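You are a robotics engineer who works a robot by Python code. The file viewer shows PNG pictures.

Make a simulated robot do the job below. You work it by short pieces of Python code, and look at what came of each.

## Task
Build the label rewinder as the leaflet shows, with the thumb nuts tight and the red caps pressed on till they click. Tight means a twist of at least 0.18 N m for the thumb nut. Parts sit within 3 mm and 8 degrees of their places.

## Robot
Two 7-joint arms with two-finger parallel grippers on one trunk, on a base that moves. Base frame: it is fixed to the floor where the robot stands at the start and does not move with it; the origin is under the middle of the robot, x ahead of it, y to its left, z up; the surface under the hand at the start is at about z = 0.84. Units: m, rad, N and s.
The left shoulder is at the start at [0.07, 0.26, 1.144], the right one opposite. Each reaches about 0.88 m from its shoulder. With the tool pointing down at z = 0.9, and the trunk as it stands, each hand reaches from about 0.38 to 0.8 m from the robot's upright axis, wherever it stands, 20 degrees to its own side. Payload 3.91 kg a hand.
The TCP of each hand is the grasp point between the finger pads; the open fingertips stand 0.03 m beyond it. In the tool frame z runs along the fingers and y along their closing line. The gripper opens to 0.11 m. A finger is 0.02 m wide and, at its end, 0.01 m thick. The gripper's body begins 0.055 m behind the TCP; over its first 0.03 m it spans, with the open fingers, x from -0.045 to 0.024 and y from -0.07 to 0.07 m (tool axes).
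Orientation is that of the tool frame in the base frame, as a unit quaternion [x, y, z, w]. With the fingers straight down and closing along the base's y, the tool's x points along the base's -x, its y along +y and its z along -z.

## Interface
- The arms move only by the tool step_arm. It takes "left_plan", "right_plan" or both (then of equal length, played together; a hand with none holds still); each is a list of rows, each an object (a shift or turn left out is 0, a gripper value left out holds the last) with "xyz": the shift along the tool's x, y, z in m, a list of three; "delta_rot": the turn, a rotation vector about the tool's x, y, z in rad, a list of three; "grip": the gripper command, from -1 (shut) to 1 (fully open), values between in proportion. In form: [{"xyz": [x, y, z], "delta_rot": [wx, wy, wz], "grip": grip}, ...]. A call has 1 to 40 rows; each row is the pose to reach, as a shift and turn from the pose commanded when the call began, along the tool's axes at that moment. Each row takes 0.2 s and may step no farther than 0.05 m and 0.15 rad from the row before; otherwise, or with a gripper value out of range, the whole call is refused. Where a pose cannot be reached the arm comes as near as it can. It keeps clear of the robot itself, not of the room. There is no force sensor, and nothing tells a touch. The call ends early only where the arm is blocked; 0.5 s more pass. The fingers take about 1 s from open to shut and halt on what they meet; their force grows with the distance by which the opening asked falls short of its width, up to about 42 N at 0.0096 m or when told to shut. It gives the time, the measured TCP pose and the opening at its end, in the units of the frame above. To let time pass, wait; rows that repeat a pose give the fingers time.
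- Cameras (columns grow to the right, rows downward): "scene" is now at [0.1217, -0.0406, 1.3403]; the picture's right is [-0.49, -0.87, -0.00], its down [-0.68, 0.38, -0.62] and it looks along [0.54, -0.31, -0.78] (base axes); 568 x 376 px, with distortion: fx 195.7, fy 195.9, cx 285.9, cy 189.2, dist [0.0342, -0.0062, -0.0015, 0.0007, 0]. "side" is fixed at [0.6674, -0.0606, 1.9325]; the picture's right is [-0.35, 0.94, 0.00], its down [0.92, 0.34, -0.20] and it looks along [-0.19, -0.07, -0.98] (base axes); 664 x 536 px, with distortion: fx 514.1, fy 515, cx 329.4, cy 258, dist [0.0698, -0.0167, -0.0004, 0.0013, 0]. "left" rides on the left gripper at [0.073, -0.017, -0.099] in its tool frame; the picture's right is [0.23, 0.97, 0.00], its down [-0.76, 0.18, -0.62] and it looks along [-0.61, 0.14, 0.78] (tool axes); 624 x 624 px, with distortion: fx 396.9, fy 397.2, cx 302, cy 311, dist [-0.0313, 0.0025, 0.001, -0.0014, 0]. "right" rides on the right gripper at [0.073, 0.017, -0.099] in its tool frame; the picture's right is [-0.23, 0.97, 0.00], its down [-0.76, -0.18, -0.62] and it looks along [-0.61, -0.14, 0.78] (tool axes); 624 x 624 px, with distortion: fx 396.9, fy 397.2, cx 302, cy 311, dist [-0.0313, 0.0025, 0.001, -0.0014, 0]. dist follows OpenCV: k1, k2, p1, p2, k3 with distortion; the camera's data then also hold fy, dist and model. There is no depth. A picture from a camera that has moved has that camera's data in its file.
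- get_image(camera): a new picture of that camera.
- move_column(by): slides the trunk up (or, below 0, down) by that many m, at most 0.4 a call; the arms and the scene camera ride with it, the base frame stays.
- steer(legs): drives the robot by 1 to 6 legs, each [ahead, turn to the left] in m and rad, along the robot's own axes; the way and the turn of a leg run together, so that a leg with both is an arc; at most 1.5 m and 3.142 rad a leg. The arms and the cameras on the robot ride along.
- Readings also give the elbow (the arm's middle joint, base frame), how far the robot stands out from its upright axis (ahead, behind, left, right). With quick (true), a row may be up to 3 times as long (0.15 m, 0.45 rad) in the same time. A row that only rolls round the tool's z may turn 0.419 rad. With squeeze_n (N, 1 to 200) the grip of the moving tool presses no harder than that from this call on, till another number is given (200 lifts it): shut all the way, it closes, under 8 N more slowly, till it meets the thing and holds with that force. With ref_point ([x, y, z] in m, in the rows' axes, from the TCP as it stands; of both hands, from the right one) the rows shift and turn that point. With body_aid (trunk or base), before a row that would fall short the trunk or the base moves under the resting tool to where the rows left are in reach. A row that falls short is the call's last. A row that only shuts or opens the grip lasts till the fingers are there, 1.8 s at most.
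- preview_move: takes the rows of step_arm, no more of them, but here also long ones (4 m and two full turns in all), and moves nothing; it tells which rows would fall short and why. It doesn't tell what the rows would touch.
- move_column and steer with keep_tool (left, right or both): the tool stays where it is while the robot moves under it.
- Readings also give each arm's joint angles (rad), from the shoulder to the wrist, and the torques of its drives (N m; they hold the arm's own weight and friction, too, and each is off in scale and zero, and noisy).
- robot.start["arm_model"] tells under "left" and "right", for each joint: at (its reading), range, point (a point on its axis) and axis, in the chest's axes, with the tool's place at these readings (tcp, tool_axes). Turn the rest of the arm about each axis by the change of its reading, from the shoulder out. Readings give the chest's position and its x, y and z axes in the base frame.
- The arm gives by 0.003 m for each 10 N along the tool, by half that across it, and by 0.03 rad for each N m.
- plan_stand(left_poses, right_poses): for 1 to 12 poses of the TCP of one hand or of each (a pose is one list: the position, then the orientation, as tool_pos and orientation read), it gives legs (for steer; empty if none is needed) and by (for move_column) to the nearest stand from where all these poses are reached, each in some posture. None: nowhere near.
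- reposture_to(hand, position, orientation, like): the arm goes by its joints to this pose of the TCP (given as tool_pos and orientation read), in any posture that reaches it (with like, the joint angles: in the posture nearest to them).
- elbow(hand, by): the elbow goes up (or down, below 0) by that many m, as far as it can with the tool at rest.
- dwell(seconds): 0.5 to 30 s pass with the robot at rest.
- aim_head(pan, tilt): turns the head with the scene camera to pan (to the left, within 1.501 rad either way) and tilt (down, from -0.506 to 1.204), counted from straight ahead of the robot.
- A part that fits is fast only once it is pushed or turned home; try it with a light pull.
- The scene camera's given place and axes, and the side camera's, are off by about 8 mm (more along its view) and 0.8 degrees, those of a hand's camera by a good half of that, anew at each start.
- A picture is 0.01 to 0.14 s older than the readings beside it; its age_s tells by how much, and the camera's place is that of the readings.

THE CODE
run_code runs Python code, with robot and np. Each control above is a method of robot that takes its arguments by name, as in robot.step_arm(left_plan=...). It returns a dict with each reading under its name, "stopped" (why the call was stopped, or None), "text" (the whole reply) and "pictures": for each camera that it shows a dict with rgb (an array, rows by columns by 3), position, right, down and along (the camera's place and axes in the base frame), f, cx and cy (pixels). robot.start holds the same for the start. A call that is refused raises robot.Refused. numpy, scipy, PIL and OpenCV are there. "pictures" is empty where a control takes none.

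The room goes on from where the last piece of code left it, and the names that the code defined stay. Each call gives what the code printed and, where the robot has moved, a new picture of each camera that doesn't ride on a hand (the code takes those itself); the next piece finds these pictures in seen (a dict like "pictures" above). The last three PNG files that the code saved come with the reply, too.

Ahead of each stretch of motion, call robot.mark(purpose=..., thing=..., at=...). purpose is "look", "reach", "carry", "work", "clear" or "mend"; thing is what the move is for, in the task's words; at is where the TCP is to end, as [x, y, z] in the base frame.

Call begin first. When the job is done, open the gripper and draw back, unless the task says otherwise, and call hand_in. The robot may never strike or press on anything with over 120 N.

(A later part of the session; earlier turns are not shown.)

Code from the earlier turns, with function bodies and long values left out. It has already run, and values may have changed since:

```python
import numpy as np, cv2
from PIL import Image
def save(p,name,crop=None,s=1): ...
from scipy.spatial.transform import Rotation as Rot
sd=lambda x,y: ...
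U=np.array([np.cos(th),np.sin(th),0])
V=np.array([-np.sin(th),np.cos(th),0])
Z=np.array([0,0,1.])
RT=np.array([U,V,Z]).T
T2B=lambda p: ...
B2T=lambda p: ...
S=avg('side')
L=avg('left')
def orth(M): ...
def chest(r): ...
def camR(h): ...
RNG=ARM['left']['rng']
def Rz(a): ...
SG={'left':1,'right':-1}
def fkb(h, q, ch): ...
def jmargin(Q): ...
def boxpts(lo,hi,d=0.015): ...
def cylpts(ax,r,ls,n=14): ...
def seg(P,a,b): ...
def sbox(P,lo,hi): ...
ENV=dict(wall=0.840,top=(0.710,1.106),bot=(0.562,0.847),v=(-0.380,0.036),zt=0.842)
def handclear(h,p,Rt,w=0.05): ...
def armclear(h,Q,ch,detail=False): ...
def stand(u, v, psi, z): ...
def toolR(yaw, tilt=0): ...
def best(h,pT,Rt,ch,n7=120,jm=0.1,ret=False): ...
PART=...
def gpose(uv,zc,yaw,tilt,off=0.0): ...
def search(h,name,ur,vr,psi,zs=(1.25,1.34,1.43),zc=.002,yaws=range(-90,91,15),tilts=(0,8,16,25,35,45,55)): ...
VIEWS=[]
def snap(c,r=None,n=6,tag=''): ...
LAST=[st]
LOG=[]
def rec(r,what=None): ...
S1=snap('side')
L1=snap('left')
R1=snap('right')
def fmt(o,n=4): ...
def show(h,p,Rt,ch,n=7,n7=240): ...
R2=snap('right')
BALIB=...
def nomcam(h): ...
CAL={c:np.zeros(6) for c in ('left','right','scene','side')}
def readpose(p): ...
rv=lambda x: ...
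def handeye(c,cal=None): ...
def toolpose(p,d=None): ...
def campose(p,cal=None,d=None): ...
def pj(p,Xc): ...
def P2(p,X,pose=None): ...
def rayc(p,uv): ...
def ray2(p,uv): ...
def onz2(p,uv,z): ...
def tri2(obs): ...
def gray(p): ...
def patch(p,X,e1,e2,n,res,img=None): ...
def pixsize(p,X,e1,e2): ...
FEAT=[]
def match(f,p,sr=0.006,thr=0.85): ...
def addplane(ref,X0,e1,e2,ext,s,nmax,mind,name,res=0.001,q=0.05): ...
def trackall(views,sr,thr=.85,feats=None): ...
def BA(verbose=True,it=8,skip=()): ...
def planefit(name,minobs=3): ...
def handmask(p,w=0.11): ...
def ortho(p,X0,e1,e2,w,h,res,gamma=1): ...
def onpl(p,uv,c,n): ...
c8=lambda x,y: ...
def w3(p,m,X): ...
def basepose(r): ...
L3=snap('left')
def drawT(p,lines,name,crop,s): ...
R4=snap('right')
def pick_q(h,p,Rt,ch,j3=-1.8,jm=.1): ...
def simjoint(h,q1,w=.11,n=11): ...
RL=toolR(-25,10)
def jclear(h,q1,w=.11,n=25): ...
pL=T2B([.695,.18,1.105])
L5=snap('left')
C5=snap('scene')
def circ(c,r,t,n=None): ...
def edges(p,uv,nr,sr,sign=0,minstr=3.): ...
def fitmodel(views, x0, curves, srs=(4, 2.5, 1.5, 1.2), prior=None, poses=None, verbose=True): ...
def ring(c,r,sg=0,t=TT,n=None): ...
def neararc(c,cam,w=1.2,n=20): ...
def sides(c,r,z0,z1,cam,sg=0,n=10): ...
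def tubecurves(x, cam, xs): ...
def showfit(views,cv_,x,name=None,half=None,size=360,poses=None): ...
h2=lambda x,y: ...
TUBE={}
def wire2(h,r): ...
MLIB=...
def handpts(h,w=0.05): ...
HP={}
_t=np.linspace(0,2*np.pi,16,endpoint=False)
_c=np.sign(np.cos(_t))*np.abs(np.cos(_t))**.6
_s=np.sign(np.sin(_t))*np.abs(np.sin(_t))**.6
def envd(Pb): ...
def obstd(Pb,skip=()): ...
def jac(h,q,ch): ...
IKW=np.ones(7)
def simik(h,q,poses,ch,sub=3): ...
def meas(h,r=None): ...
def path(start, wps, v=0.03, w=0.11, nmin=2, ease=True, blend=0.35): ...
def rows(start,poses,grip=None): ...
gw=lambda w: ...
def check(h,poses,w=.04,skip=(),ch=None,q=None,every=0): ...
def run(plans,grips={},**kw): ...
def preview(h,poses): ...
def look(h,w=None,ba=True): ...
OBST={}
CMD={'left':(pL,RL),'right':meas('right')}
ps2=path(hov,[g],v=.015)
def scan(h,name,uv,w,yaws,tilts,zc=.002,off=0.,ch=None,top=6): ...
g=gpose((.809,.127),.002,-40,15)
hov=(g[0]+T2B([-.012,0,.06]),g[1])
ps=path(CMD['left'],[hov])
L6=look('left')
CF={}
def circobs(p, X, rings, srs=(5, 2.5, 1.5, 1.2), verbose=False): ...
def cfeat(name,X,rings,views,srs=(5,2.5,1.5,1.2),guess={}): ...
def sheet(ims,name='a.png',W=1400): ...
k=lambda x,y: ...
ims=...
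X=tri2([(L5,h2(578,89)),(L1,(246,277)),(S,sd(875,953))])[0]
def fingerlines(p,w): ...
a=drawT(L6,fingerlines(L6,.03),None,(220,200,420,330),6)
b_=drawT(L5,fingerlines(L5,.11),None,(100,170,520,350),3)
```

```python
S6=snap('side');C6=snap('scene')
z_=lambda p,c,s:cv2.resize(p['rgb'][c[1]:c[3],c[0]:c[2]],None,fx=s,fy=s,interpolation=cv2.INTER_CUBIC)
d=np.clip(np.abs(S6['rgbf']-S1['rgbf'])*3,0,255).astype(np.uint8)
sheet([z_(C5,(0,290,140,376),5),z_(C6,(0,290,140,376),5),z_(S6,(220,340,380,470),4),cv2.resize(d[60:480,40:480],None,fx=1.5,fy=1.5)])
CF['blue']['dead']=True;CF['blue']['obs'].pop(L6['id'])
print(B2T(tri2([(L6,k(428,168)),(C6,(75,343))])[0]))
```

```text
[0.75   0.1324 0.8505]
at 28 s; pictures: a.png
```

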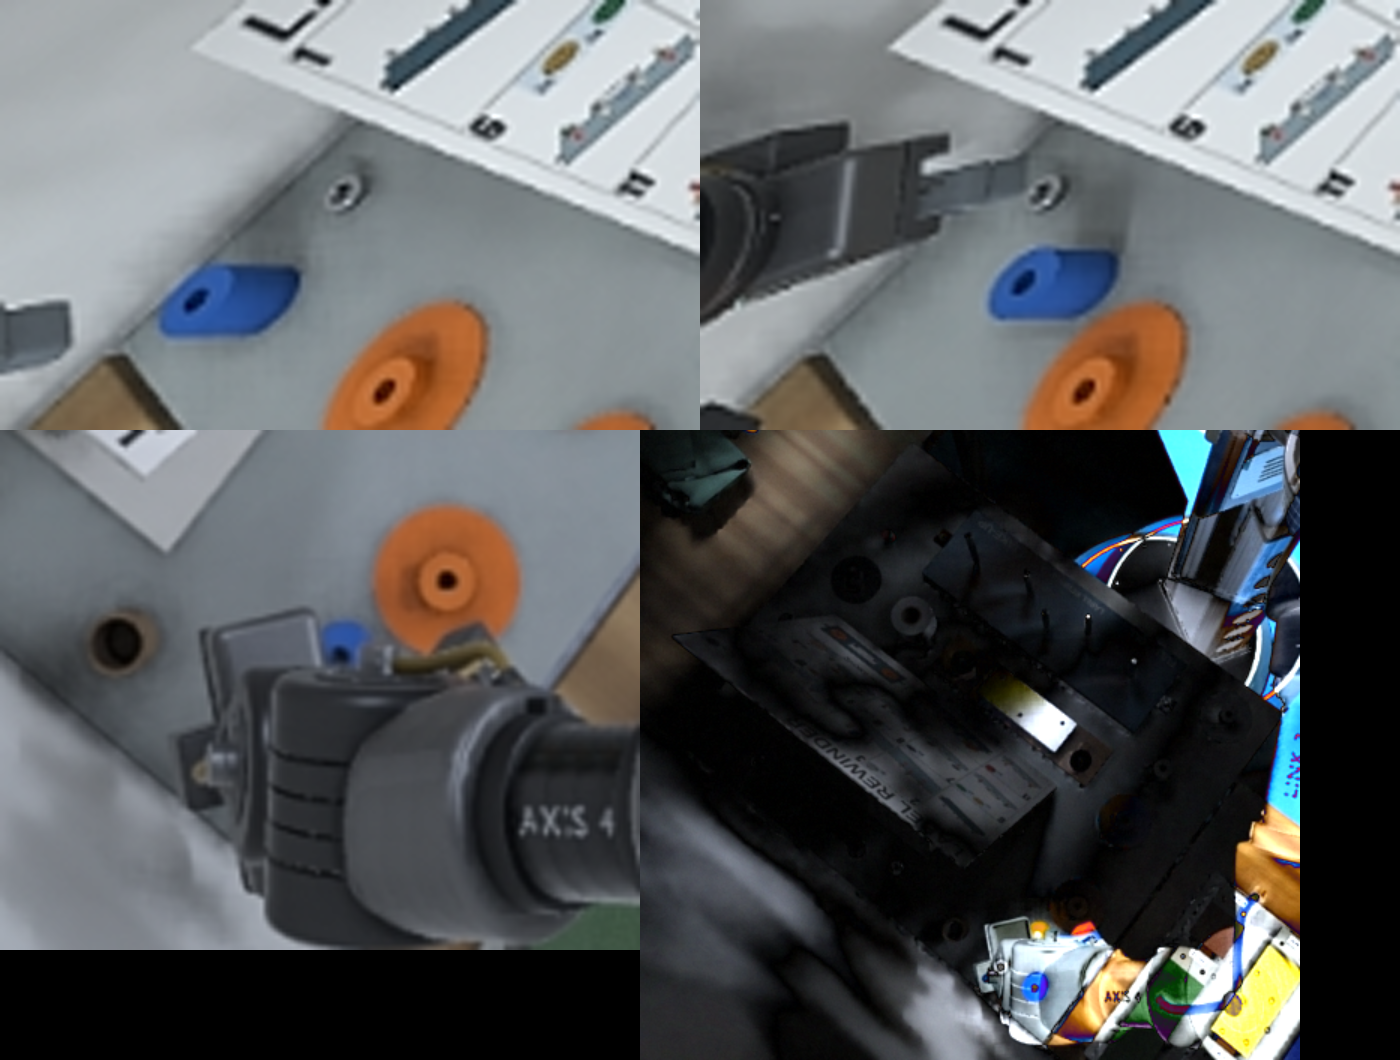

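```python
a=drawT(R4,fingerlines(R4,.11),None,(120,245,200,325),8);b_=drawT(R4,fingerlines(R4,.11),None,(420,185,500,265),8)
sheet([a,b_],'b.png',1280)
```

```text
at 28 s; pictures: b.png
```

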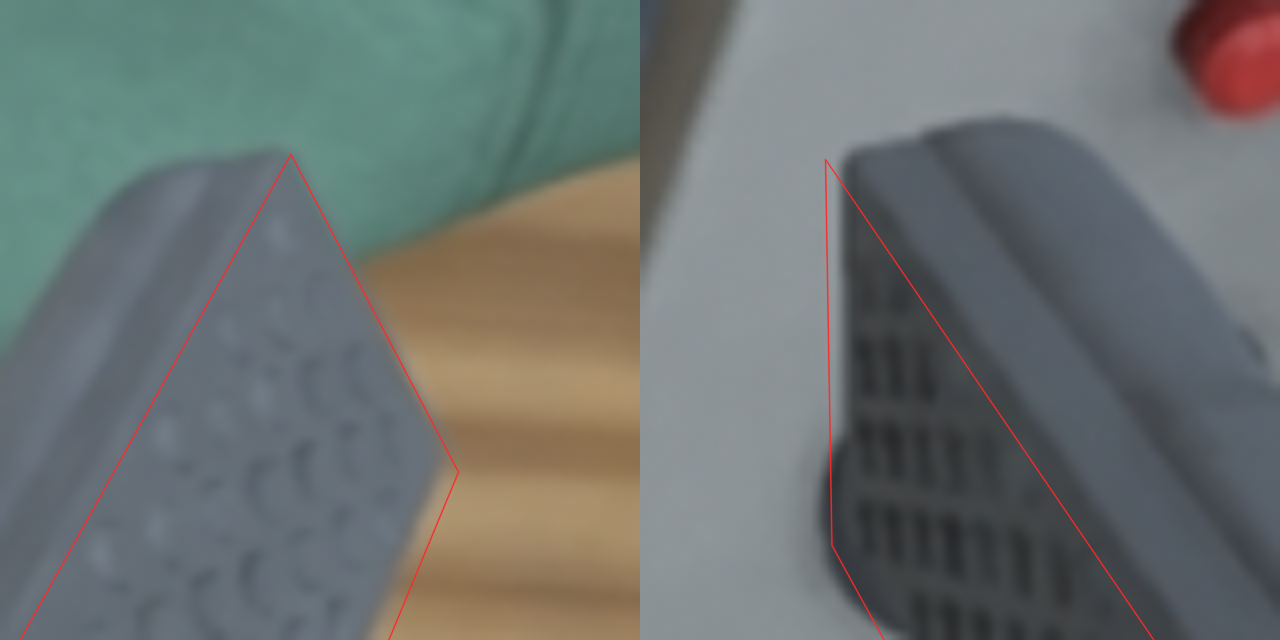

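```python
cz=lambda x,y,o,s:(o[0]+(x+.5)/s-.5,o[1]+(y+.5)/s-.5)
FING={'left':[],'right':[]}
def addf(h,w,pts):
    for (sx,sy),uv in pts:FING[h].append((np.array([.0097*sx,sy*(w/2+.0005),.0298]),np.array(uv)))
addf('left',.03,[((1,-1),cz(317,135,(220,200),6)),((1,1),cz(838,247,(220,200),6)),((-1,1),cz(747,505,(220,200),6))])
addf('left',.11,[((1,-1),cz(168,86,(100,170),3)),((-1,-1),cz(171,242,(100,170),3)),((1,1),cz(1081,277,(100,170),3)),((-1,1),cz(1016,394,(100,170),3))])
addf('right',.11,[((1,-1),cz(285,150,(120,245),8)),((-1,-1),cz(446,460,(120,245),8)),((1,1),cz(205,153,(420,185),8))])
BALIB=BALIB.replace("        Hi=np.linalg.inv(Hp)","""        for h in FING:
            ci=6*cams.index(h);Xf=np.array([a for a,b in FING[h]]);uf=np.array([b for a,b in FING[h]])
            ff=lambda y:pj(L,(Xf-handeye(h,y)[1])@handeye(h,y)[0]).ravel()
            y=x[ci:ci+6];u0=ff(y);Jf=np.stack([(ff(y+np.eye(6)[a]*1e-6)-u0)/1e-6 for a in range(6)],-1)
            Hc[ci:ci+6,ci:ci+6]+=Jf.T@Jf/1.5**2;gc[ci:ci+6]+=Jf.T@(uf.ravel()-u0)/1.5**2
        Hi=np.linalg.inv(Hp)""")
_c=dict(CAL);_f=FEAT;exec(BALIB);CAL.update(_c);FEAT=_f
CF['blue']['dead']=False;CF['blue_old']=CF.pop('blue')
BA(2)
for h in FING:
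    Rh,t=handeye(h);print(np.array([pj(L,(a-t)@Rh)-b for a,b in FING[h]]).round(1).tolist())
x=fitmodel([L5,L6],[*CF['sp3']['X'],.009,.005,.838],tubecurves,srs=(2,1.5,1.2));print(B2T(x[:3]),x[3:]);TUBE['sp3']=x
def tube2(x,cam,xs):
    c=x[:3];cb=np.array([x[0],x[1],x[5]]);return [ring(c,x[3],0,neararc(xs,cam,1.3)+np.pi),ring(c,x[4],1),ring(cb,x[3],0,neararc(xs,cam))]+sides(c,x[3],x[5]+.003,x[2]-.003,cam)
x2=fitmodel([L5,L6],[*CF['core']['X'],.015,.0122,.838],tube2,srs=(2,1.5,1.2));print(B2T(x2[:3]),x2[3:]);TUBE['core']=x2
sheet([showfit([L5,L6],tubecurves,x,size=300),showfit([L5,L6],tube2,x2,size=300)],'a.png',1200)
PART['blue']=tuple(B2T(onz2(L6,k(428,168),.8815))[:2]);OBST['blue']=(*PART['blue'],.016,.883);print(PART['blue'])
c,nn,s,kk=planefit('leaf');print(B2T(c),B2T(nn))
scan('left','sp3',B2T(x[:3])[:2],.03,range(-45,1,5),(8,10,12))
```

```text
left [ 8.1 -1.3  6.5 -1.8 -2.6  1.2] +- [0.9 1.  0.8 0.3 0.3 0.4]
right [ 8.8 -0.7 -4.   2.8  2.2 -4.7] +- [0.9 1.1 0.9 0.4 0.4 0.5]
scene [ 6.6  1.7 -3.3 -1.2  3.2 -2.5] +- [0.9 1.  0.7 0.7 0.7 0.5]
side [-4.6 -6.9 -0.8 -1.5  1.8 -7.6] +- [1.1 0.9 0.9 1.  1.1 0.6]
19 left 5 med 0.10 bad 0 [-0.1  0.1 -0.3 -0.3 -0.2 -0.1]
22 left 2 med 0.05 bad 0 [-0.   0.1  0.  -0.2  0.  -0.1]
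[[0.8, 0.5], [-1.0, -0.6], [-1.1, 0.1], [0.1, 0.4], [-1.1, -1.8], [-0.2, -0.4], [-0.3, 1.1]]
[[0.4, 0.7], [0.7, 0.5], [-0.5, 0.5]]
   n 232 / 232 rms 0.15 sd [0.3  0.28 0.59 0.04 0.03 0.62]
[0.8092 0.1255 0.8471] [0.009  0.0052 0.8397]
   n 164 / 216 rms 0.14 sd [0.07 0.14 0.14 0.05 0.04 0.2 ]
[0.8068 0.0473 0.8786] [0.0154 0.0124 0.8385]
(np.float64(0.743638532920625), np.float64(0.13895269175736197))
[ 0.6392 -0.1873  0.9638] [-0.866  -0.0013  0.5   ]
(np.float64(14.5), 0, 12, [15.0, 70.0, 124.0], 'core', 29)
(np.float64(13.2), -5, 12, [13.0, 78.0, 126.0], 'core', 29)
(np.float64(12.0), -10, 12, [12.0, 86.0, 128.0], 'core', 29)
(np.float64(11.8), 0, 10, [12.0, 71.0, 124.0], 'core', 29)
(np.float64(11.1), -15, 12, [11.0, 95.0, 132.0], 'core', 28)
(np.float64(10.5), -20, 12, [10.0, 97.0, 134.0], 'core', 29)
at 28 s; pictures: a.png
```

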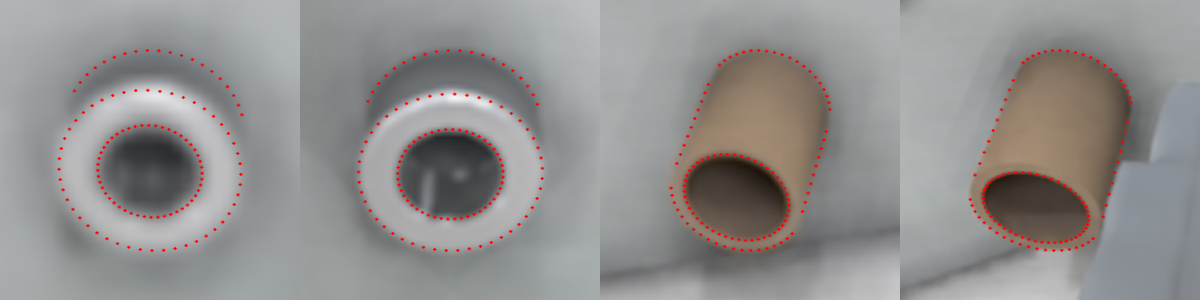

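```python
ENV.update(wall=0.854,top=(0.7205,1.104),bot=(0.569,0.843),zt=0.8385)
g=gpose((.8095,.1256),.0016,-15,10)
ps=path(CMD['left'],[(g[0]+T2B([-.003,0,.018]),g[1],.02),(g[0],g[1],.008)]);check('left',ps,.03,skip=['sp3'])
r=run({'left':ps})
L7=look('left',ba=False)
uv,x,fn=circobs(L7,CF['sp3']['X'],CF['sp3']['rings']);Rt,t=toolpose(L7);print('in tool',(np.array([x[0],x[1],CF['sp3']['X'][2]])-t)@Rt,x[2:])
CF['sp3']['obs'][L7['id']]=uv
save(L7,'a.png',(200,160,420,380),4)
```

```text
left 9 rows; ikerr 0.1 jm 0.48(j3) hand [  9.  85. 132.] arm [ 29.  65. 151. 141.  49. 201.] {'core': 28, 'blue': 31} low 0.8401 q [ 1.16  0.91 -2.02  1.21 -0.62 -0.09  2.21]
left at [0.806  0.1259 0.8719] err [-0.8 -0.4  0.5] [ 1. -1.  2.] w 0.03 q [ 1.16  0.91 -2.03  1.2  -0.61 -0.09  2.21] cz 1.4181
in tool [0.0021 0.0007 0.0262] [0.0091 0.0053]
at 30 s; pictures: scene, side, a.png
```

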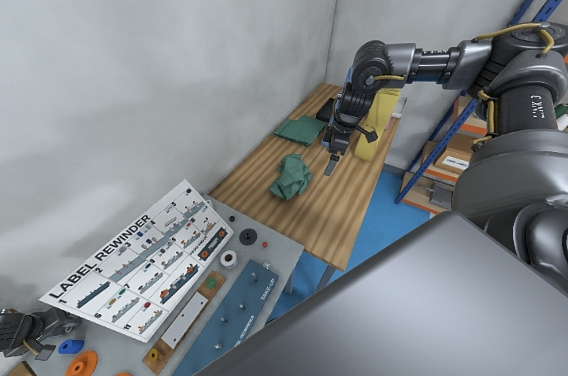

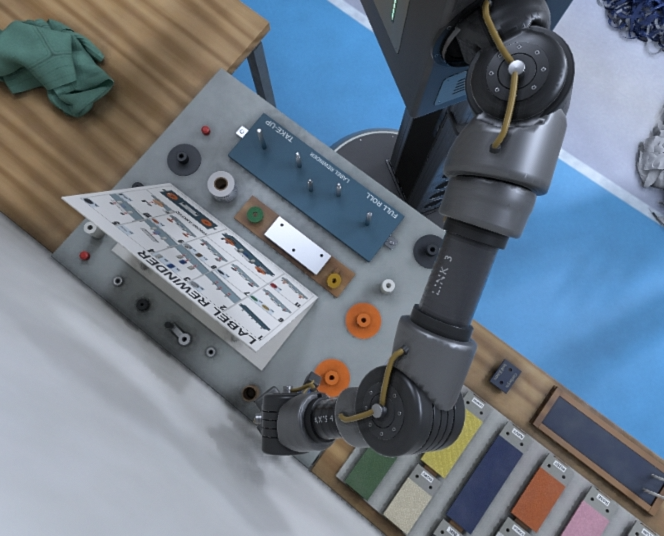

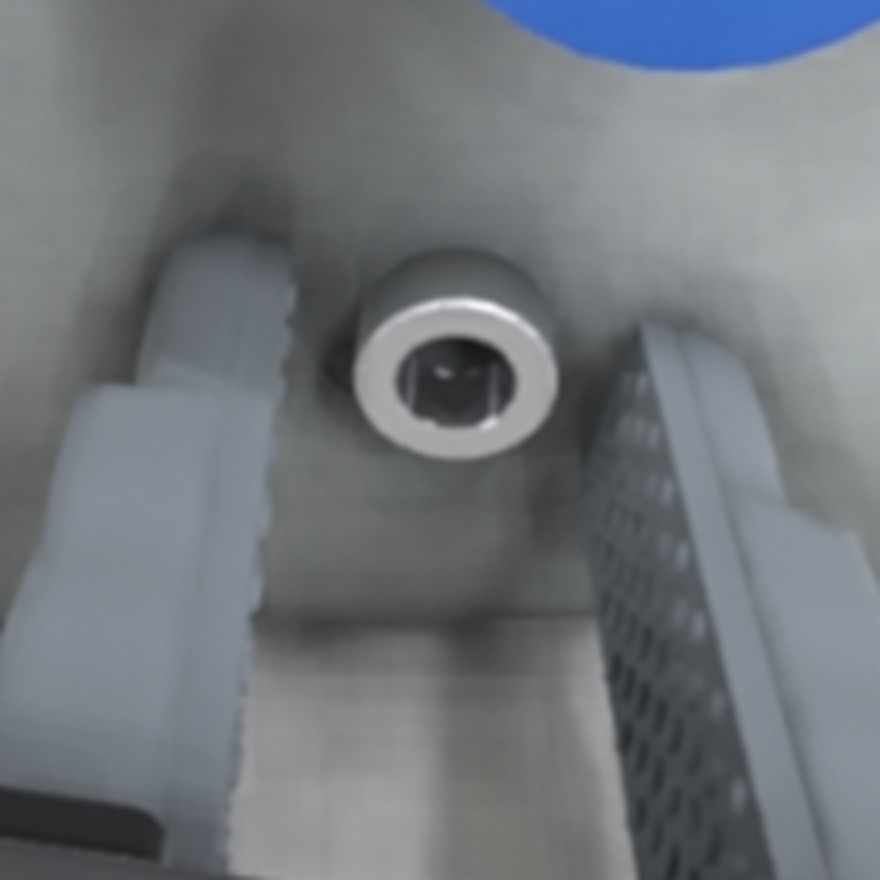

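```python
g2=(g[0]-Z*.0008,g[1])
r=run({'left':[g2]},{'left':-1})
robot.mark(purpose='carry',thing='spacer to the left guide pin',at=T2B([.363,-.069,.99]).tolist())
up=(T2B([.775,.13,.975]),toolR(-35,10))
ps=path(CMD['left'],[(g2[0]+T2B([-.004,0,.03]),g2[1],.015),up]);check('left',ps,.018,skip=['sp3'])
if r['left_width']>.012:
    r=run({'left':ps});OBST.pop('sp3')
    L8=look('left',ba=False);save(L8,'a.png',(200,160,420,380),4)
```

```text
left at [0.8059 0.1261 0.8717] err [-0.9 -0.3  1.1] [ 1. -1.  2.] w 0.0163 q [ 1.16  0.91 -2.02  1.2  -0.61 -0.09  2.2 ] cz 1.4181
left 8 rows; ikerr 0.1 jm 0.51(j3) hand [ 10.  58. 132.] arm [ 30.  64. 152. 142.  53. 202.] {'blue': 34, 'core': 34} low 0.8443 q [ 1.42  1.13 -2.06  1.6  -0.78 -0.15  1.95]
left at [0.7737 0.1301 0.9758] err [-1.3  0.1  0.8] [1. 0. 0.] w 0.0163 q [ 1.43  1.13 -2.07  1.61 -0.78 -0.14  1.95] cz 1.4179
at 32 s; pictures: scene, side, a.png
```

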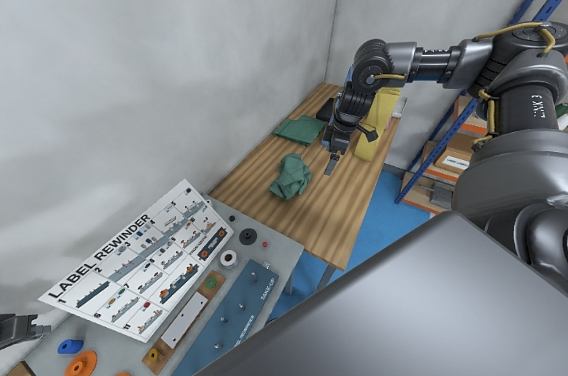

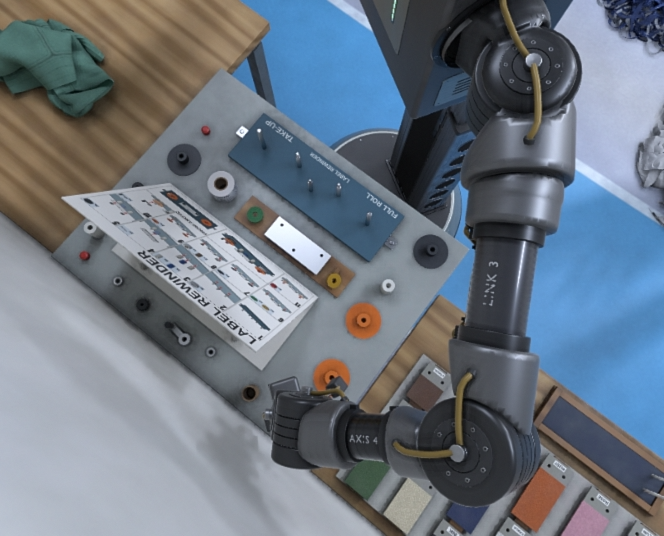

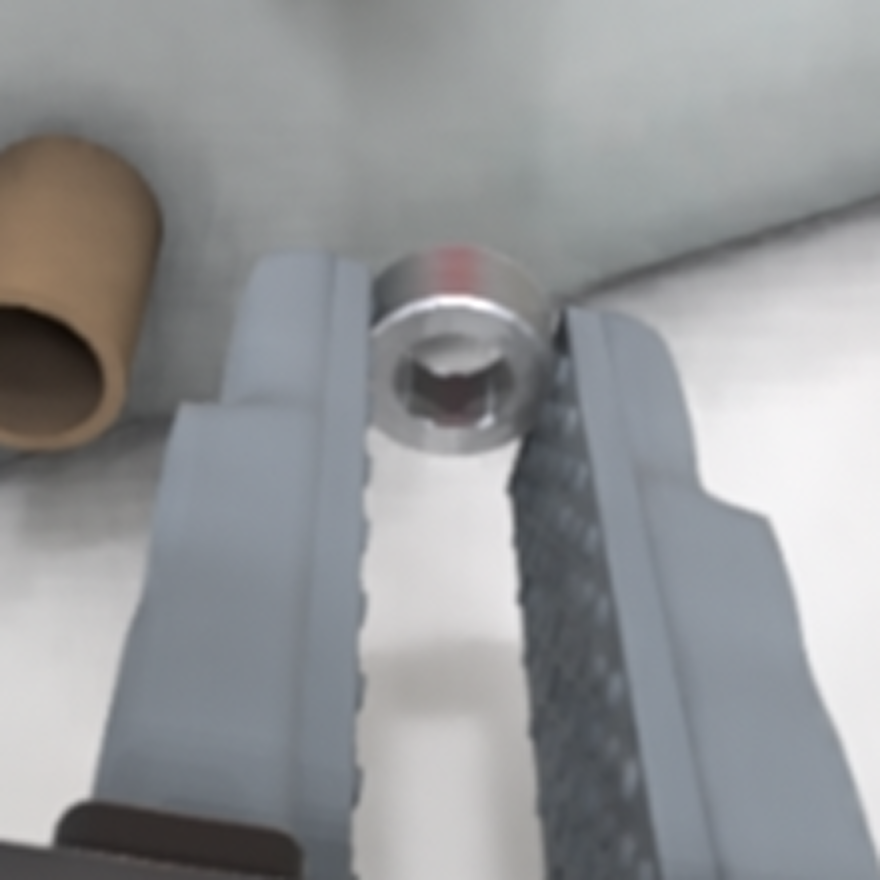

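```python
def moved(ch0,ch1):
    for h in CMD:
        M=ch1[0]@ch0[0].T;CMD[h]=(M@(CMD[h][0]-ch0[1])+ch1[1],M@CMD[h][1])
def predstand(legs,ch=None):
    Rc,tc=chest(LAST[0]) if ch is None else ch;tc=tc.copy()
    for d,a in legs:
        for k in range(20):
            Rc=Rz(a/40)@Rc;tc=tc+Rc[:,0]*d/20;Rc=Rz(a/40)@Rc
    return Rc,tc
def rideto(h,ch1):
    ch0=chest(LAST[0]);M=ch1[0]@ch0[0].T;return (M@(CMD[h][0]-ch0[1])+ch1[1],M@CMD[h][1])
def drive(legs):
    ch0=chest(LAST[0]);r=rec(robot.steer(legs=[[float(a),float(b)] for a,b in legs]),'steer');moved(ch0,chest(r))
    if r['stopped']:
        for h in CMD:CMD[h]=meas(h)
    b,psi=basepose(r);print(r['stopped'],b,np.degrees(psi).round(1),{h:(B2T(meas(h)[0]-CMD[h][0])*1000).round(1) for h in CMD});return r
for back in (.22,.26,.30):
  ch1=predstand([[-back,0]]);s0=rideto('left',ch1)
  for yaw in (-60,-90):
    ps=path(s0,[(T2B([.363,-.062,1.0]),toolR(yaw,10)),(T2B([.363,-.062,.89]),toolR(yaw,10))]);print(back,yaw,end=' ');check('left',ps,.018,ch=ch1,skip=['pinC'])
print(onz2(S,(645,150),.1),B2T(onz2(S,(645,150),.1)))
```

```text
0.22 -60 left 19 rows; ikerr 0.0 jm 0.40(j5) hand [232. 131. 168.] arm [246. 216. 262. 267.  68. 150.] {'pinL': 29, 'pinB': 47} low 0.8587 q [ 1.21  0.34 -2.06  1.69 -0.85 -0.53  2.32]
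0.22 -90 left 19 rows; ikerr 0.0 jm 0.47(j3) hand [232. 128. 170.] arm [246. 216. 257. 270.  66. 153.] {'pinL': 37, 'pinB': 41} low 0.8587 q [ 1.24  0.37 -2.09  1.67 -0.77 -0.41  1.75]
0.26 -60 left 19 rows; ikerr 0.0 jm 0.43(j5) hand [265. 150. 168.] arm [280. 242. 271. 301.  68. 149.] {'pinL': 29, 'pinB': 47} low 0.8587 q [ 1.23  0.32 -2.05  1.56 -0.84 -0.42  2.24]
0.26 -90 left 19 rows; ikerr 0.0 jm 0.48(j3) hand [265. 147. 170.] arm [279. 241. 258. 303.  66. 152.] {'pinL': 34, 'pinB': 41} low 0.8587 q [ 1.26  0.33 -2.09  1.54 -0.76 -0.3   1.69]
0.3 -60 left 19 rows; ikerr 0.0 jm 0.45(j5) hand [299. 167. 168.] arm [313. 265. 274. 336.  67. 146.] {'pinL': 29, 'pinB': 47} low 0.8587 q [ 1.25  0.28 -2.04  1.41 -0.82 -0.32  2.16]
0.3 -90 left 19 rows; ikerr 0.0 jm 0.48(j3) hand [298. 165. 170.] arm [313. 256. 260. 337.  66. 149.] {'pinL': 33, 'pinB': 41} low 0.8587 q [ 1.27  0.29 -2.09  1.38 -0.75 -0.19  1.62]
[-0.4587  0.7496  0.1   ] [-0.6629  0.577   0.1   ]
at 32 s; pictures: none, as the robot has not moved
```

```python
r=drive([[-.22,0]])
L9=look('left');C7=snap('scene');trackall([C7],.004)
pinv=[L,L1,L3,R2,S1]
ims=[]
for p in [L,L3,R2,L9]:
    row=[]
    for n,z in [('pinL',.925),('pinC',.912),('pinB',.908),('pinA',.912),('pinR',.935)]:
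        uv=P2(p,T2B([*PART[n],z-.02]))
        if 0<uv[0]<624 and 0<uv[1]<400:
            M=np.array([[4,0,140-4*uv[0]],[0,4,140-4*uv[1]]]);im=cv2.warpAffine(p['rgb'],M,(280,280),flags=cv2.INTER_CUBIC);cv2.putText(im,'%s %d (%.0f,%.0f)'%(n,p['id'],*uv),(3,14),0,.5,(255,255,0),1);ims.append(im)
sheet(ims)
```

```text
None [-0.0822  0.052 ] -31.2 {'left': array([-1.6, -0.1,  2.1]), 'right': array([-2.7,  0.7,  2. ])}
view 27 feats 1 [ 0.1 -0.1  0.   0.3  0.3  0.3]
at 35 s; pictures: scene, side, a.png
```

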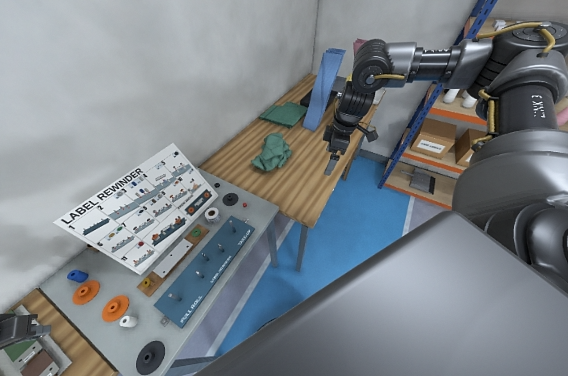

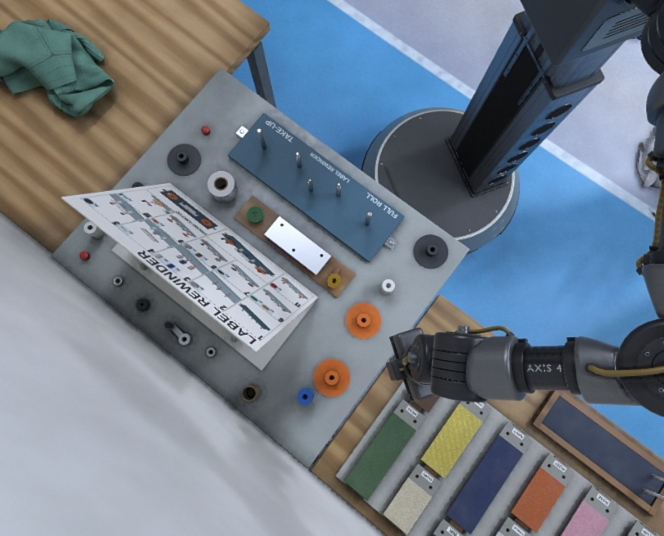

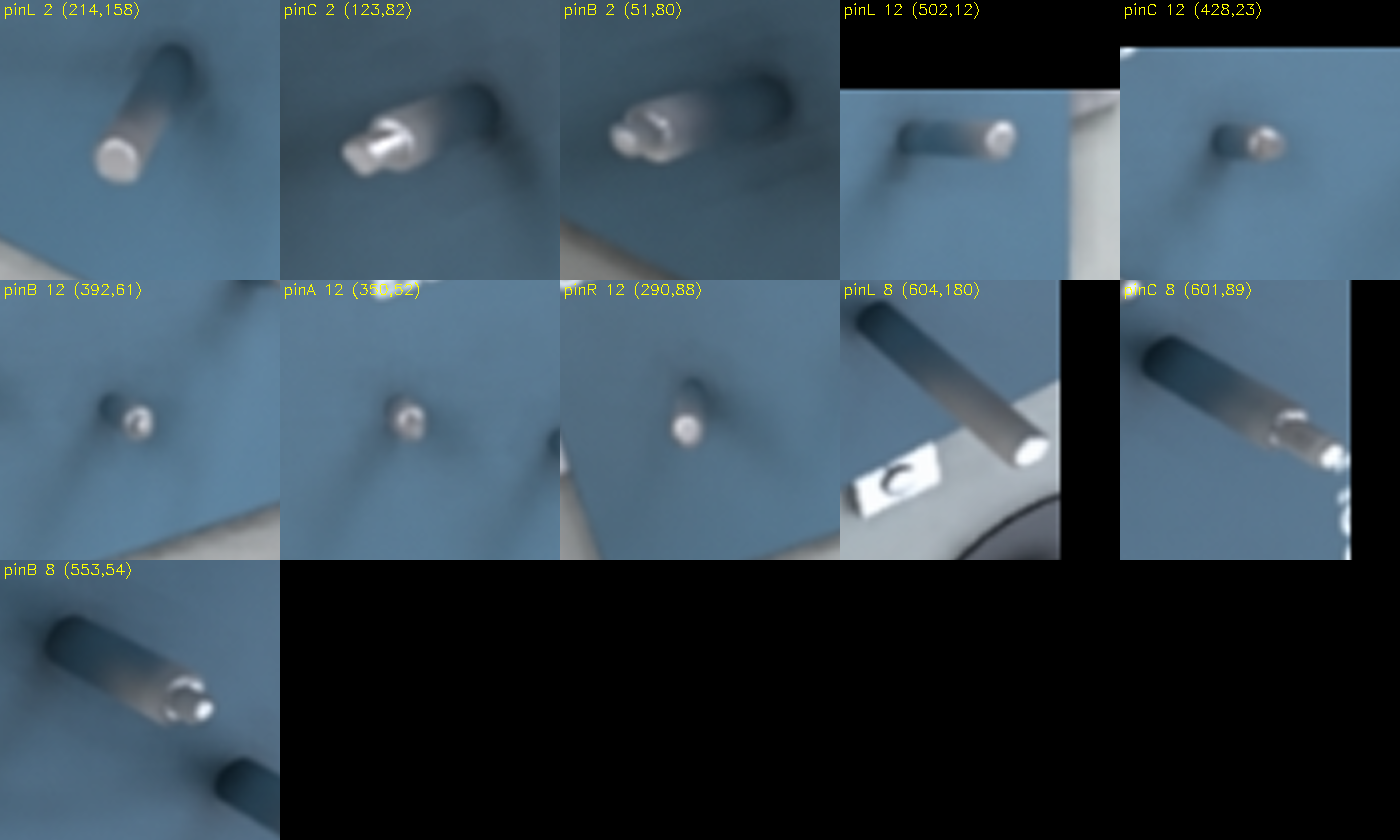

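```python
def moved(ch0,ch1):
    a=np.arctan2(ch1[0][1,0],ch1[0][0,0])-np.arctan2(ch0[0][1,0],ch0[0][0,0]);M=Rz(a)
    for h in CMD:CMD[h]=(M@(CMD[h][0]-ch0[1]*[1,1,0])+ch1[1]*[1,1,0],M@CMD[h][1])
def sync(p):
    Rt,t=toolpose(p);CMD[p['cam']]=(t.copy(),Rt.copy())
for n,o in dict(pinL=[(L,(208.5,163.3)),(R2,(616.75,187.75)),(L3,(507,12))],pinC=[(L,(108.5,86.25)),(R2,(619.25,98)),(L3,(429.5,23.8))],pinB=[(L,(32,79.75)),(R2,(569.25,56.5)),(L3,(392,61.8))],
   pinR=[(L3,(287,90)),(S,sd(657,212))]).items():
    X,e=tri2(o);print(n,B2T(X),e)
sync(L9);CMD['right']=meas('right')
hv=(T2B([.375,-.02,1.0]),toolR(-80,10))
ps=path(CMD['left'],[hv],v=.035);check('left',ps,.018)
r=run({'left':ps})
L10=look('left');save(L10,'a.png',(0,0,624,420),2.2)
```

```text
pinL [0.3766 0.0197 0.9259] [0.4, 0.2, 0.4]
pinC [ 0.3624 -0.071   0.9189] [1.4, 1.4, 2.6]
pinB [ 0.3903 -0.1255  0.9123] [0.1, 0.6, 0.6]
pinR [ 0.3769 -0.2704  0.934 ] [0.2, 0.2]
left 12 rows; ikerr 0.1 jm 0.48(j4) hand [236. 137. 182.] arm [249. 222. 269. 296. 152. 176.] {'pinL': 37, 'pinC': 63} low 0.9442 q [ 1.45  0.52 -2.03  2.03 -0.98 -0.41  2.13]
left at [ 0.3749 -0.0222  0.9997] err [-0.1 -2.2 -0.3] [-0. -1. -0.] w 0.0163 q [ 1.45  0.52 -2.03  2.03 -0.98 -0.42  2.13] cz 1.416
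view 29 feats 23 [ 0.1 -0.   0.6  0.5  0.5 -0.2]
at 38 s; pictures: scene, side, a.png
```

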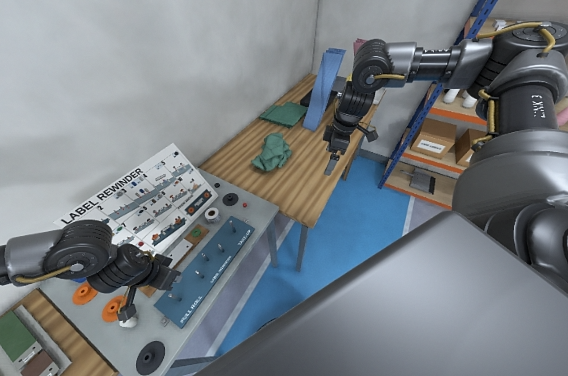

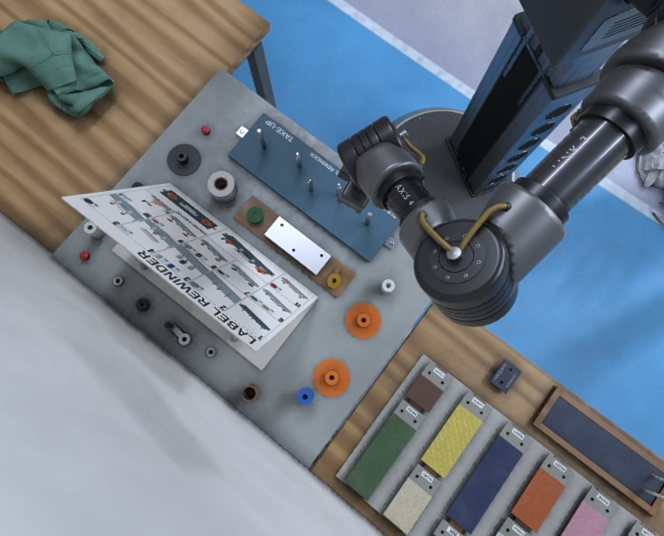

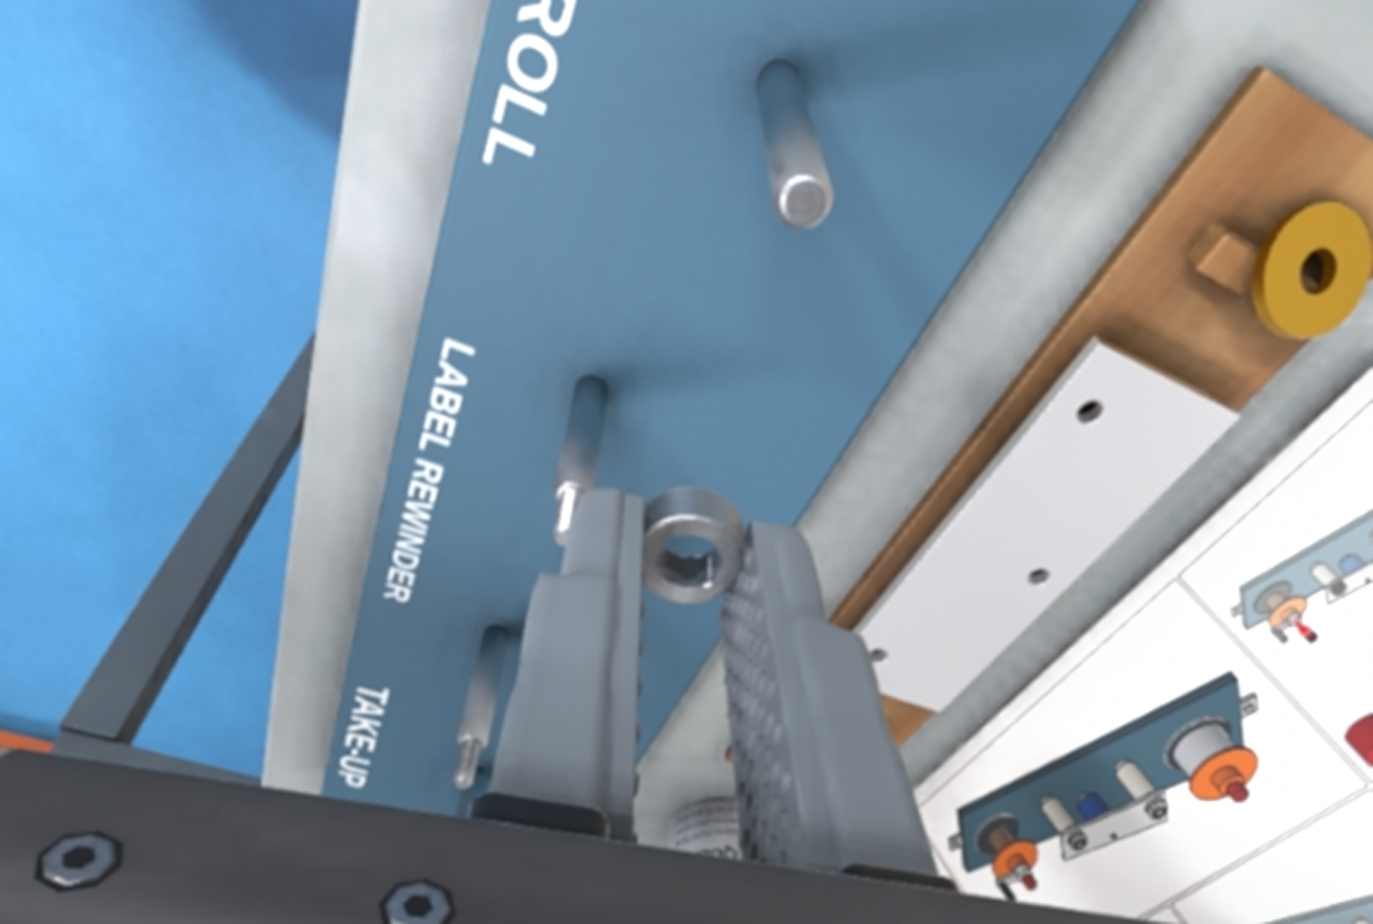

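```python
print(addplane(L10,T2B([.325,-.08,.8487]),V,U,(.16,.022),.007,25,.009,'base2',res=.0004,q=.1))
trackall([L,L1,L3,R2,S1],.002,feats=[f for f in FEAT if f['name']=='base2']);BA(False)
c,nn,s,kk=planefit('base',3);print(B2T(c),B2T(nn),s,kk)
IDP=(np.eye(3),np.zeros(3))
def levelframe(Rt):
    # rotation from tool frame to the frame in which the held part is upright
    return Rt
def inhand(views,Rg,x0,curves,prior,srs=(3,2,1.5,1.2)):
    # fit in a frame fixed to the tool: origin TCP, axes = base axes at the time of the grasp
    Rh,th_=handeye(views[0]['cam']);po=(Rg@Rh,Rg@th_);vs=[{k:v for k,v in p.items() if k!='mask'} for p in views]
    x=fitmodel(vs,x0,curves,srs=srs,prior=prior,poses=[po]*len(vs));return x,showfit(vs,curves,x,size=300,poses=[po]*len(vs))
Rg=toolpose(L7)[0]
def spc(x,cam,xs):
    c=x[:3];return [ring(c,x[3],0,neararc(xs,cam,1.0)+np.pi),ring(c,x[4],0),ring(c-Z*x[5],x[3],0,neararc(xs,cam,1.0))]
x0=Rg@np.array([.0021,0,.0258])
x,im=inhand([L8,L10],Rg,[*x0,.009,.0052,.008],spc,[.001]*3+[.00005,.00005,.0005]);print(Rg.T@x[:3],x[3:])
HELD={'left':dict(c=Rg.T@x[:3],n=Rg.T@Z,h=.008)}
def placepose(h,top,yaw=None,Rt=None):
    # tool pose that puts the held part's top centre at 'top' with its axis upright
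    H=HELD[h]
    if Rt is None:Rt=CMD[h][1]
    a=Rt@H['n'];Rt=Rot.from_rotvec(np.cross(a,Z)).as_matrix()@Rt
    if yaw is not None:
        xx=B2T(Rt[:,1]);cur=np.arctan2(-xx[0],xx[1]);Rt=Rz(np.radians(yaw)-cur)@Rt
    return np.array(top)-Rt@H['c'],Rt
sync(L10);PIN={'C':T2B([.3624,-.071,.9189])}
hv=placepose('left',PIN['C']+Z*.03,-80);ps=path(CMD['left'],[hv],v=.02);check('left',ps,.018,skip=['pinC'])
r=run({'left':ps});L11=look('left')
sheet([im,z_(L11,(200,100,400,320),4)])
```

```text
19
[ 0.3235 -0.1359  0.8499] [-0.021   0.0031  0.9998] 0.000119158529219362 16
   n 165 / 176 rms 0.20 sd [0.38 0.14 0.47 0.04 0.03 0.11]
[0.003  0.0001 0.0249] [0.009  0.0053 0.0073]
left 5 rows; ikerr 0.1 jm 0.48(j5) hand [428. 212. 214.] arm [341. 288. 298. 290. 151. 162.] {'pinL': 52, 'pinB': 52} low 0.9426 q [ 1.39  0.38 -2.02  1.88 -0.97 -0.41  2.14]
left at [ 0.3613 -0.0694  0.9756] err [-0.7  0.3  1.7] [-0.  1. -0.] w 0.0163 q [ 1.39  0.38 -2.01  1.89 -0.98 -0.41  2.14] cz 1.416
view 30 feats 34 [-0.2 -0.3 -0.8 -0.2  0.2 -0.4]
at 39 s; pictures: scene, side, a.png
```

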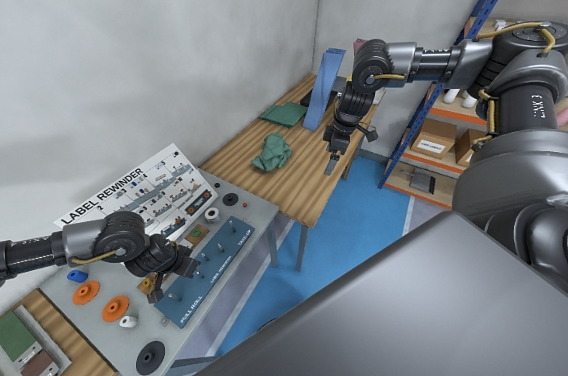

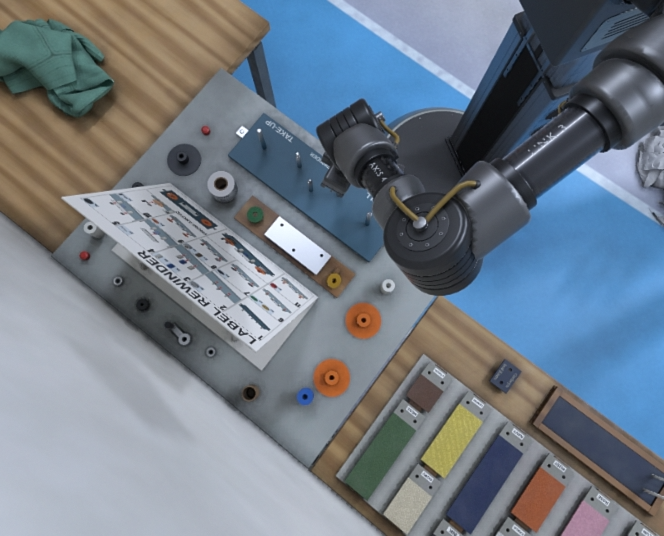

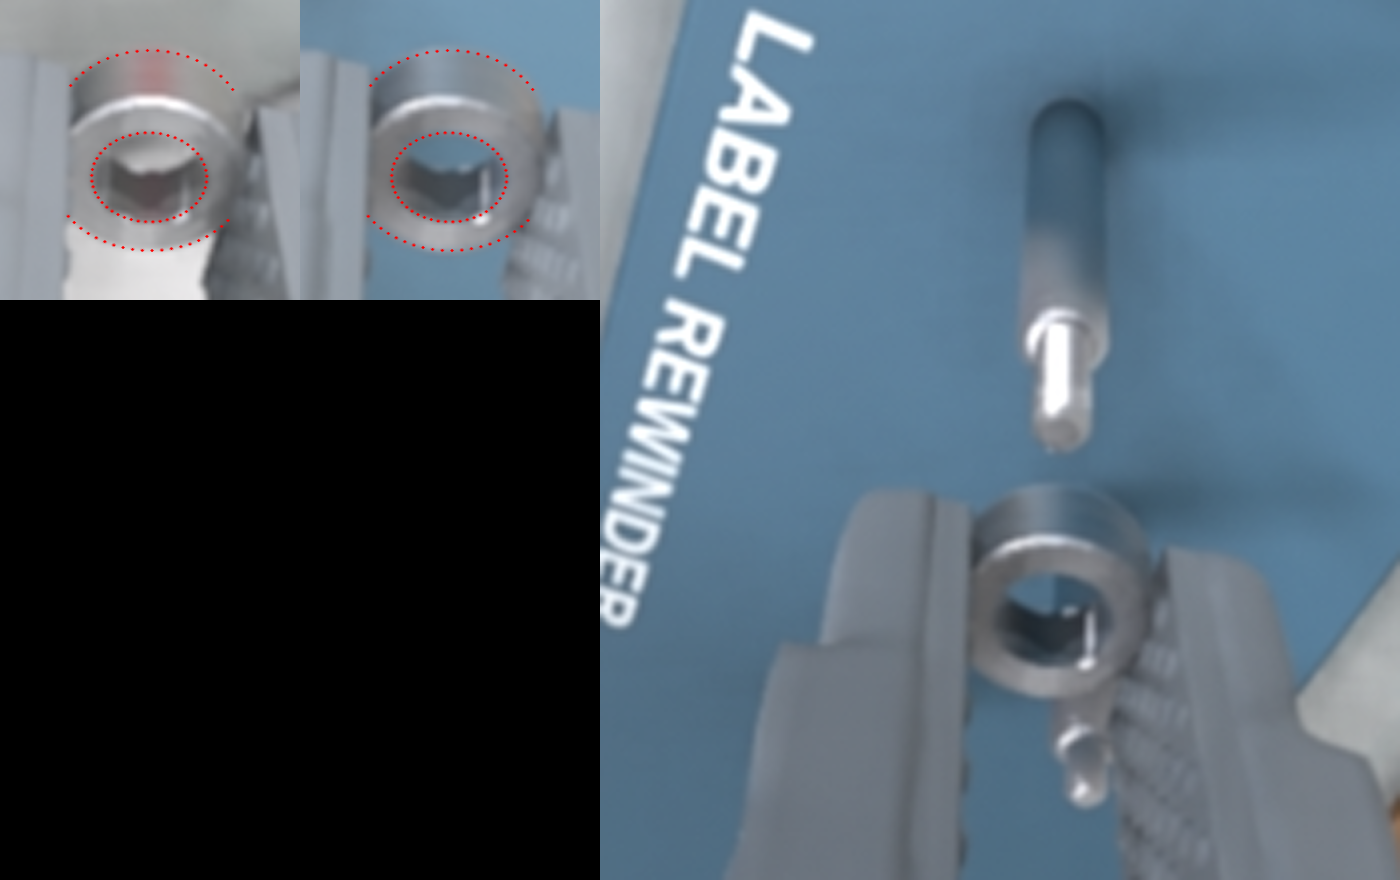

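```python
def pincurves(x,cam,xs):
    # cx,cy,R,zbase,rtip,ztip,zsh
    c=np.array([x[0],x[1],0.]);o=sides(c,x[2],xs[3]+.004,xs[6]-.003,cam,0,24)+[ring(c+Z*x[3],x[2],1,neararc(xs,cam,1.1,12))]
    if xs[5]-xs[6]>.008:o+=sides(c,x[4],xs[6]+.006,xs[5]-.003,cam,-1,8)
    o+=[ring(c+Z*x[5],x[4],-1,neararc(xs,cam,1.1,12)+np.pi)]
    return o
PF={}
x=fitmodel([L10,L11,L,R2],[*PIN['C'][:2],.0045,.85,.003,.918,.9],pincurves,srs=(3,2,1.5,1.2),prior=[.003,.003,.001,.002,.001,.003,1e-5]);PF['C']=x;print(B2T([x[0],x[1],x[5]]),x[2:])
a=showfit([L10,L11,L,R2],pincurves,x,size=350)
X=T2B([.3766,.0197,.9259])
x=fitmodel([L10,L,R2,L3],[*X[:2],.0045,.85,.0043,.925,.925],pincurves,srs=(3,2,1.5,1.2),prior=[.003,.003,.001,.002,.001,.003,1e-5]);PF['L']=x;print(B2T([x[0],x[1],x[5]]),x[2:])
b_=showfit([L10,L,R2,L3],pincurves,x,size=350);sheet([a,b_])
Rt,t=toolpose(L11);print('spacer',B2T(t+Rt@HELD['left']['c']),B2T(Rt@HELD['left']['n']))
```

```text
n 269 / 352 rms 0.13 sd [0.02 0.05 0.02 0.12 0.05 0.15 0.01]
[ 0.3628 -0.0707  0.919 ] [0.005  0.8509 0.0031 0.919  0.9   ]
   n 257 / 288 rms 0.13 sd [0.03 0.04 0.02 0.17 0.12 0.28 0.01]
[0.3766 0.0193 0.9251] [0.0049 0.8508 0.0049 0.9251 0.925 ]
spacer [ 0.3622 -0.0704  0.9503] [-0.0025 -0.0011  1.    ]
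at 39 s; pictures: a.png
```

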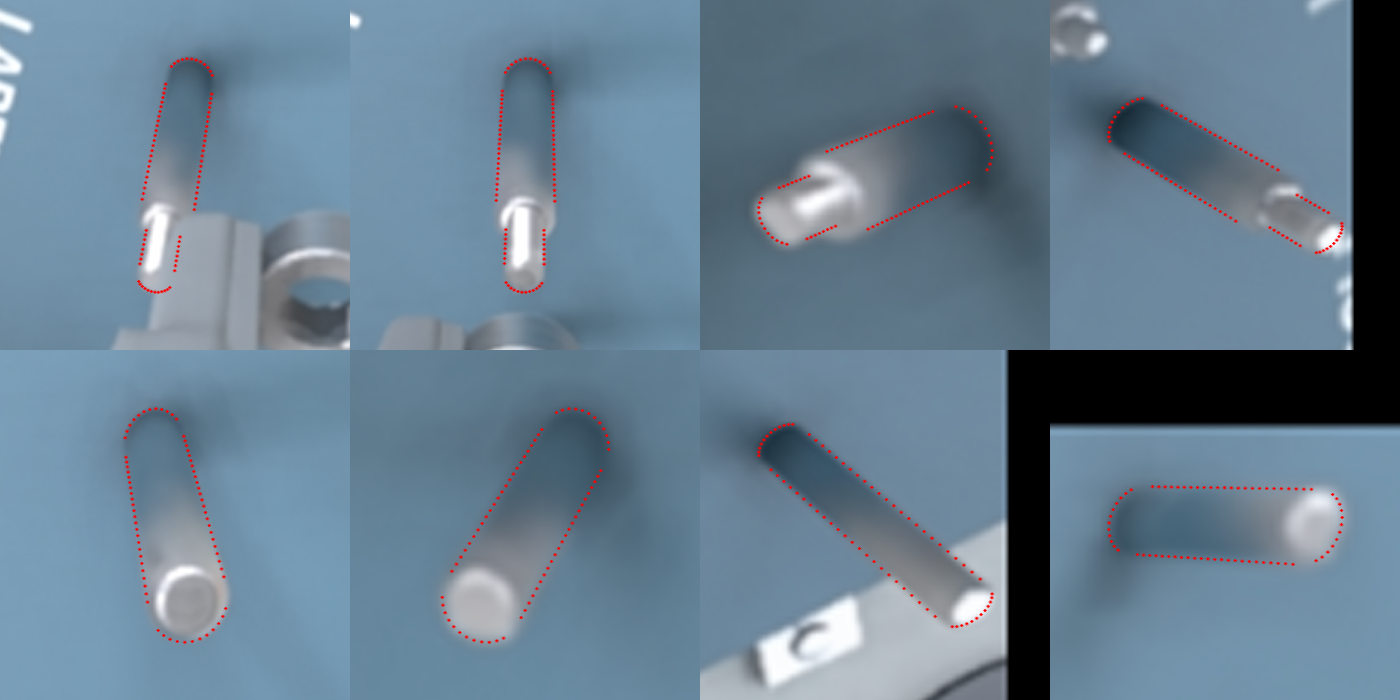

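```python
PIN['C']=np.array([*PF['C'][:2],.920]);PIN['L']=np.array([*PF['L'][:2],.926]);ZB=.8505
HELD['left']['c']=np.array([.0026,0.0001,.0253])
def at(pin,z): return np.array([PIN[pin][0],PIN[pin][1],z])
def held(p):
    Rt,t=toolpose(p);H=HELD[p['cam']];return t+Rt@H['c'],Rt@H['n']
sync(L11)
a=placepose('left',at('C',.934));b_=placepose('left',at('C',.905))
ps=path(CMD['left'],[(*a,.008),(*b_,.005)])
r=run({'left':ps});L12=look('left');c,n=held(L12);print(B2T(c-at('C',.905))*1000,r['left_joint torques'],LOG[-2][1]['left_joint torques'])
x,im=inhand([L12],Rg,[*(Rg@HELD['left']['c']),.009,.0052,.0073],spc,[.001]*3+[.00005,.00005,.0001]);print(Rg.T@x[:3],x[3:])
sheet([im,z_(L12,(230,150,390,310),5)])
```

```text
left at [ 0.3638 -0.0688  0.9299] err [ 1.5  0.  -0.5] [ 8. -2.  1.] w 0.0163 q [ 1.3   0.37 -2.04  1.77 -0.88 -0.43  2.02] cz 1.4183
view 31 feats 22 [ 0.1  0.2 -0.4 -0.6 -0.1 -0.4]
[ 0.6151 -0.1397 -0.7252] [19.25, 0.6, 6.18, 3.04, 0.43, -0.18, 0.09] [19.13, 0.91, 6.5, 3.46, 0.41, -0.23, 0.16]
   n 72 / 88 rms 0.24 sd [0.36 0.13 0.46 0.04 0.03 0.09]
[0.0033 0.0001 0.0244] [0.009  0.0053 0.0073]
at 42 s; pictures: scene, side, a.png
```

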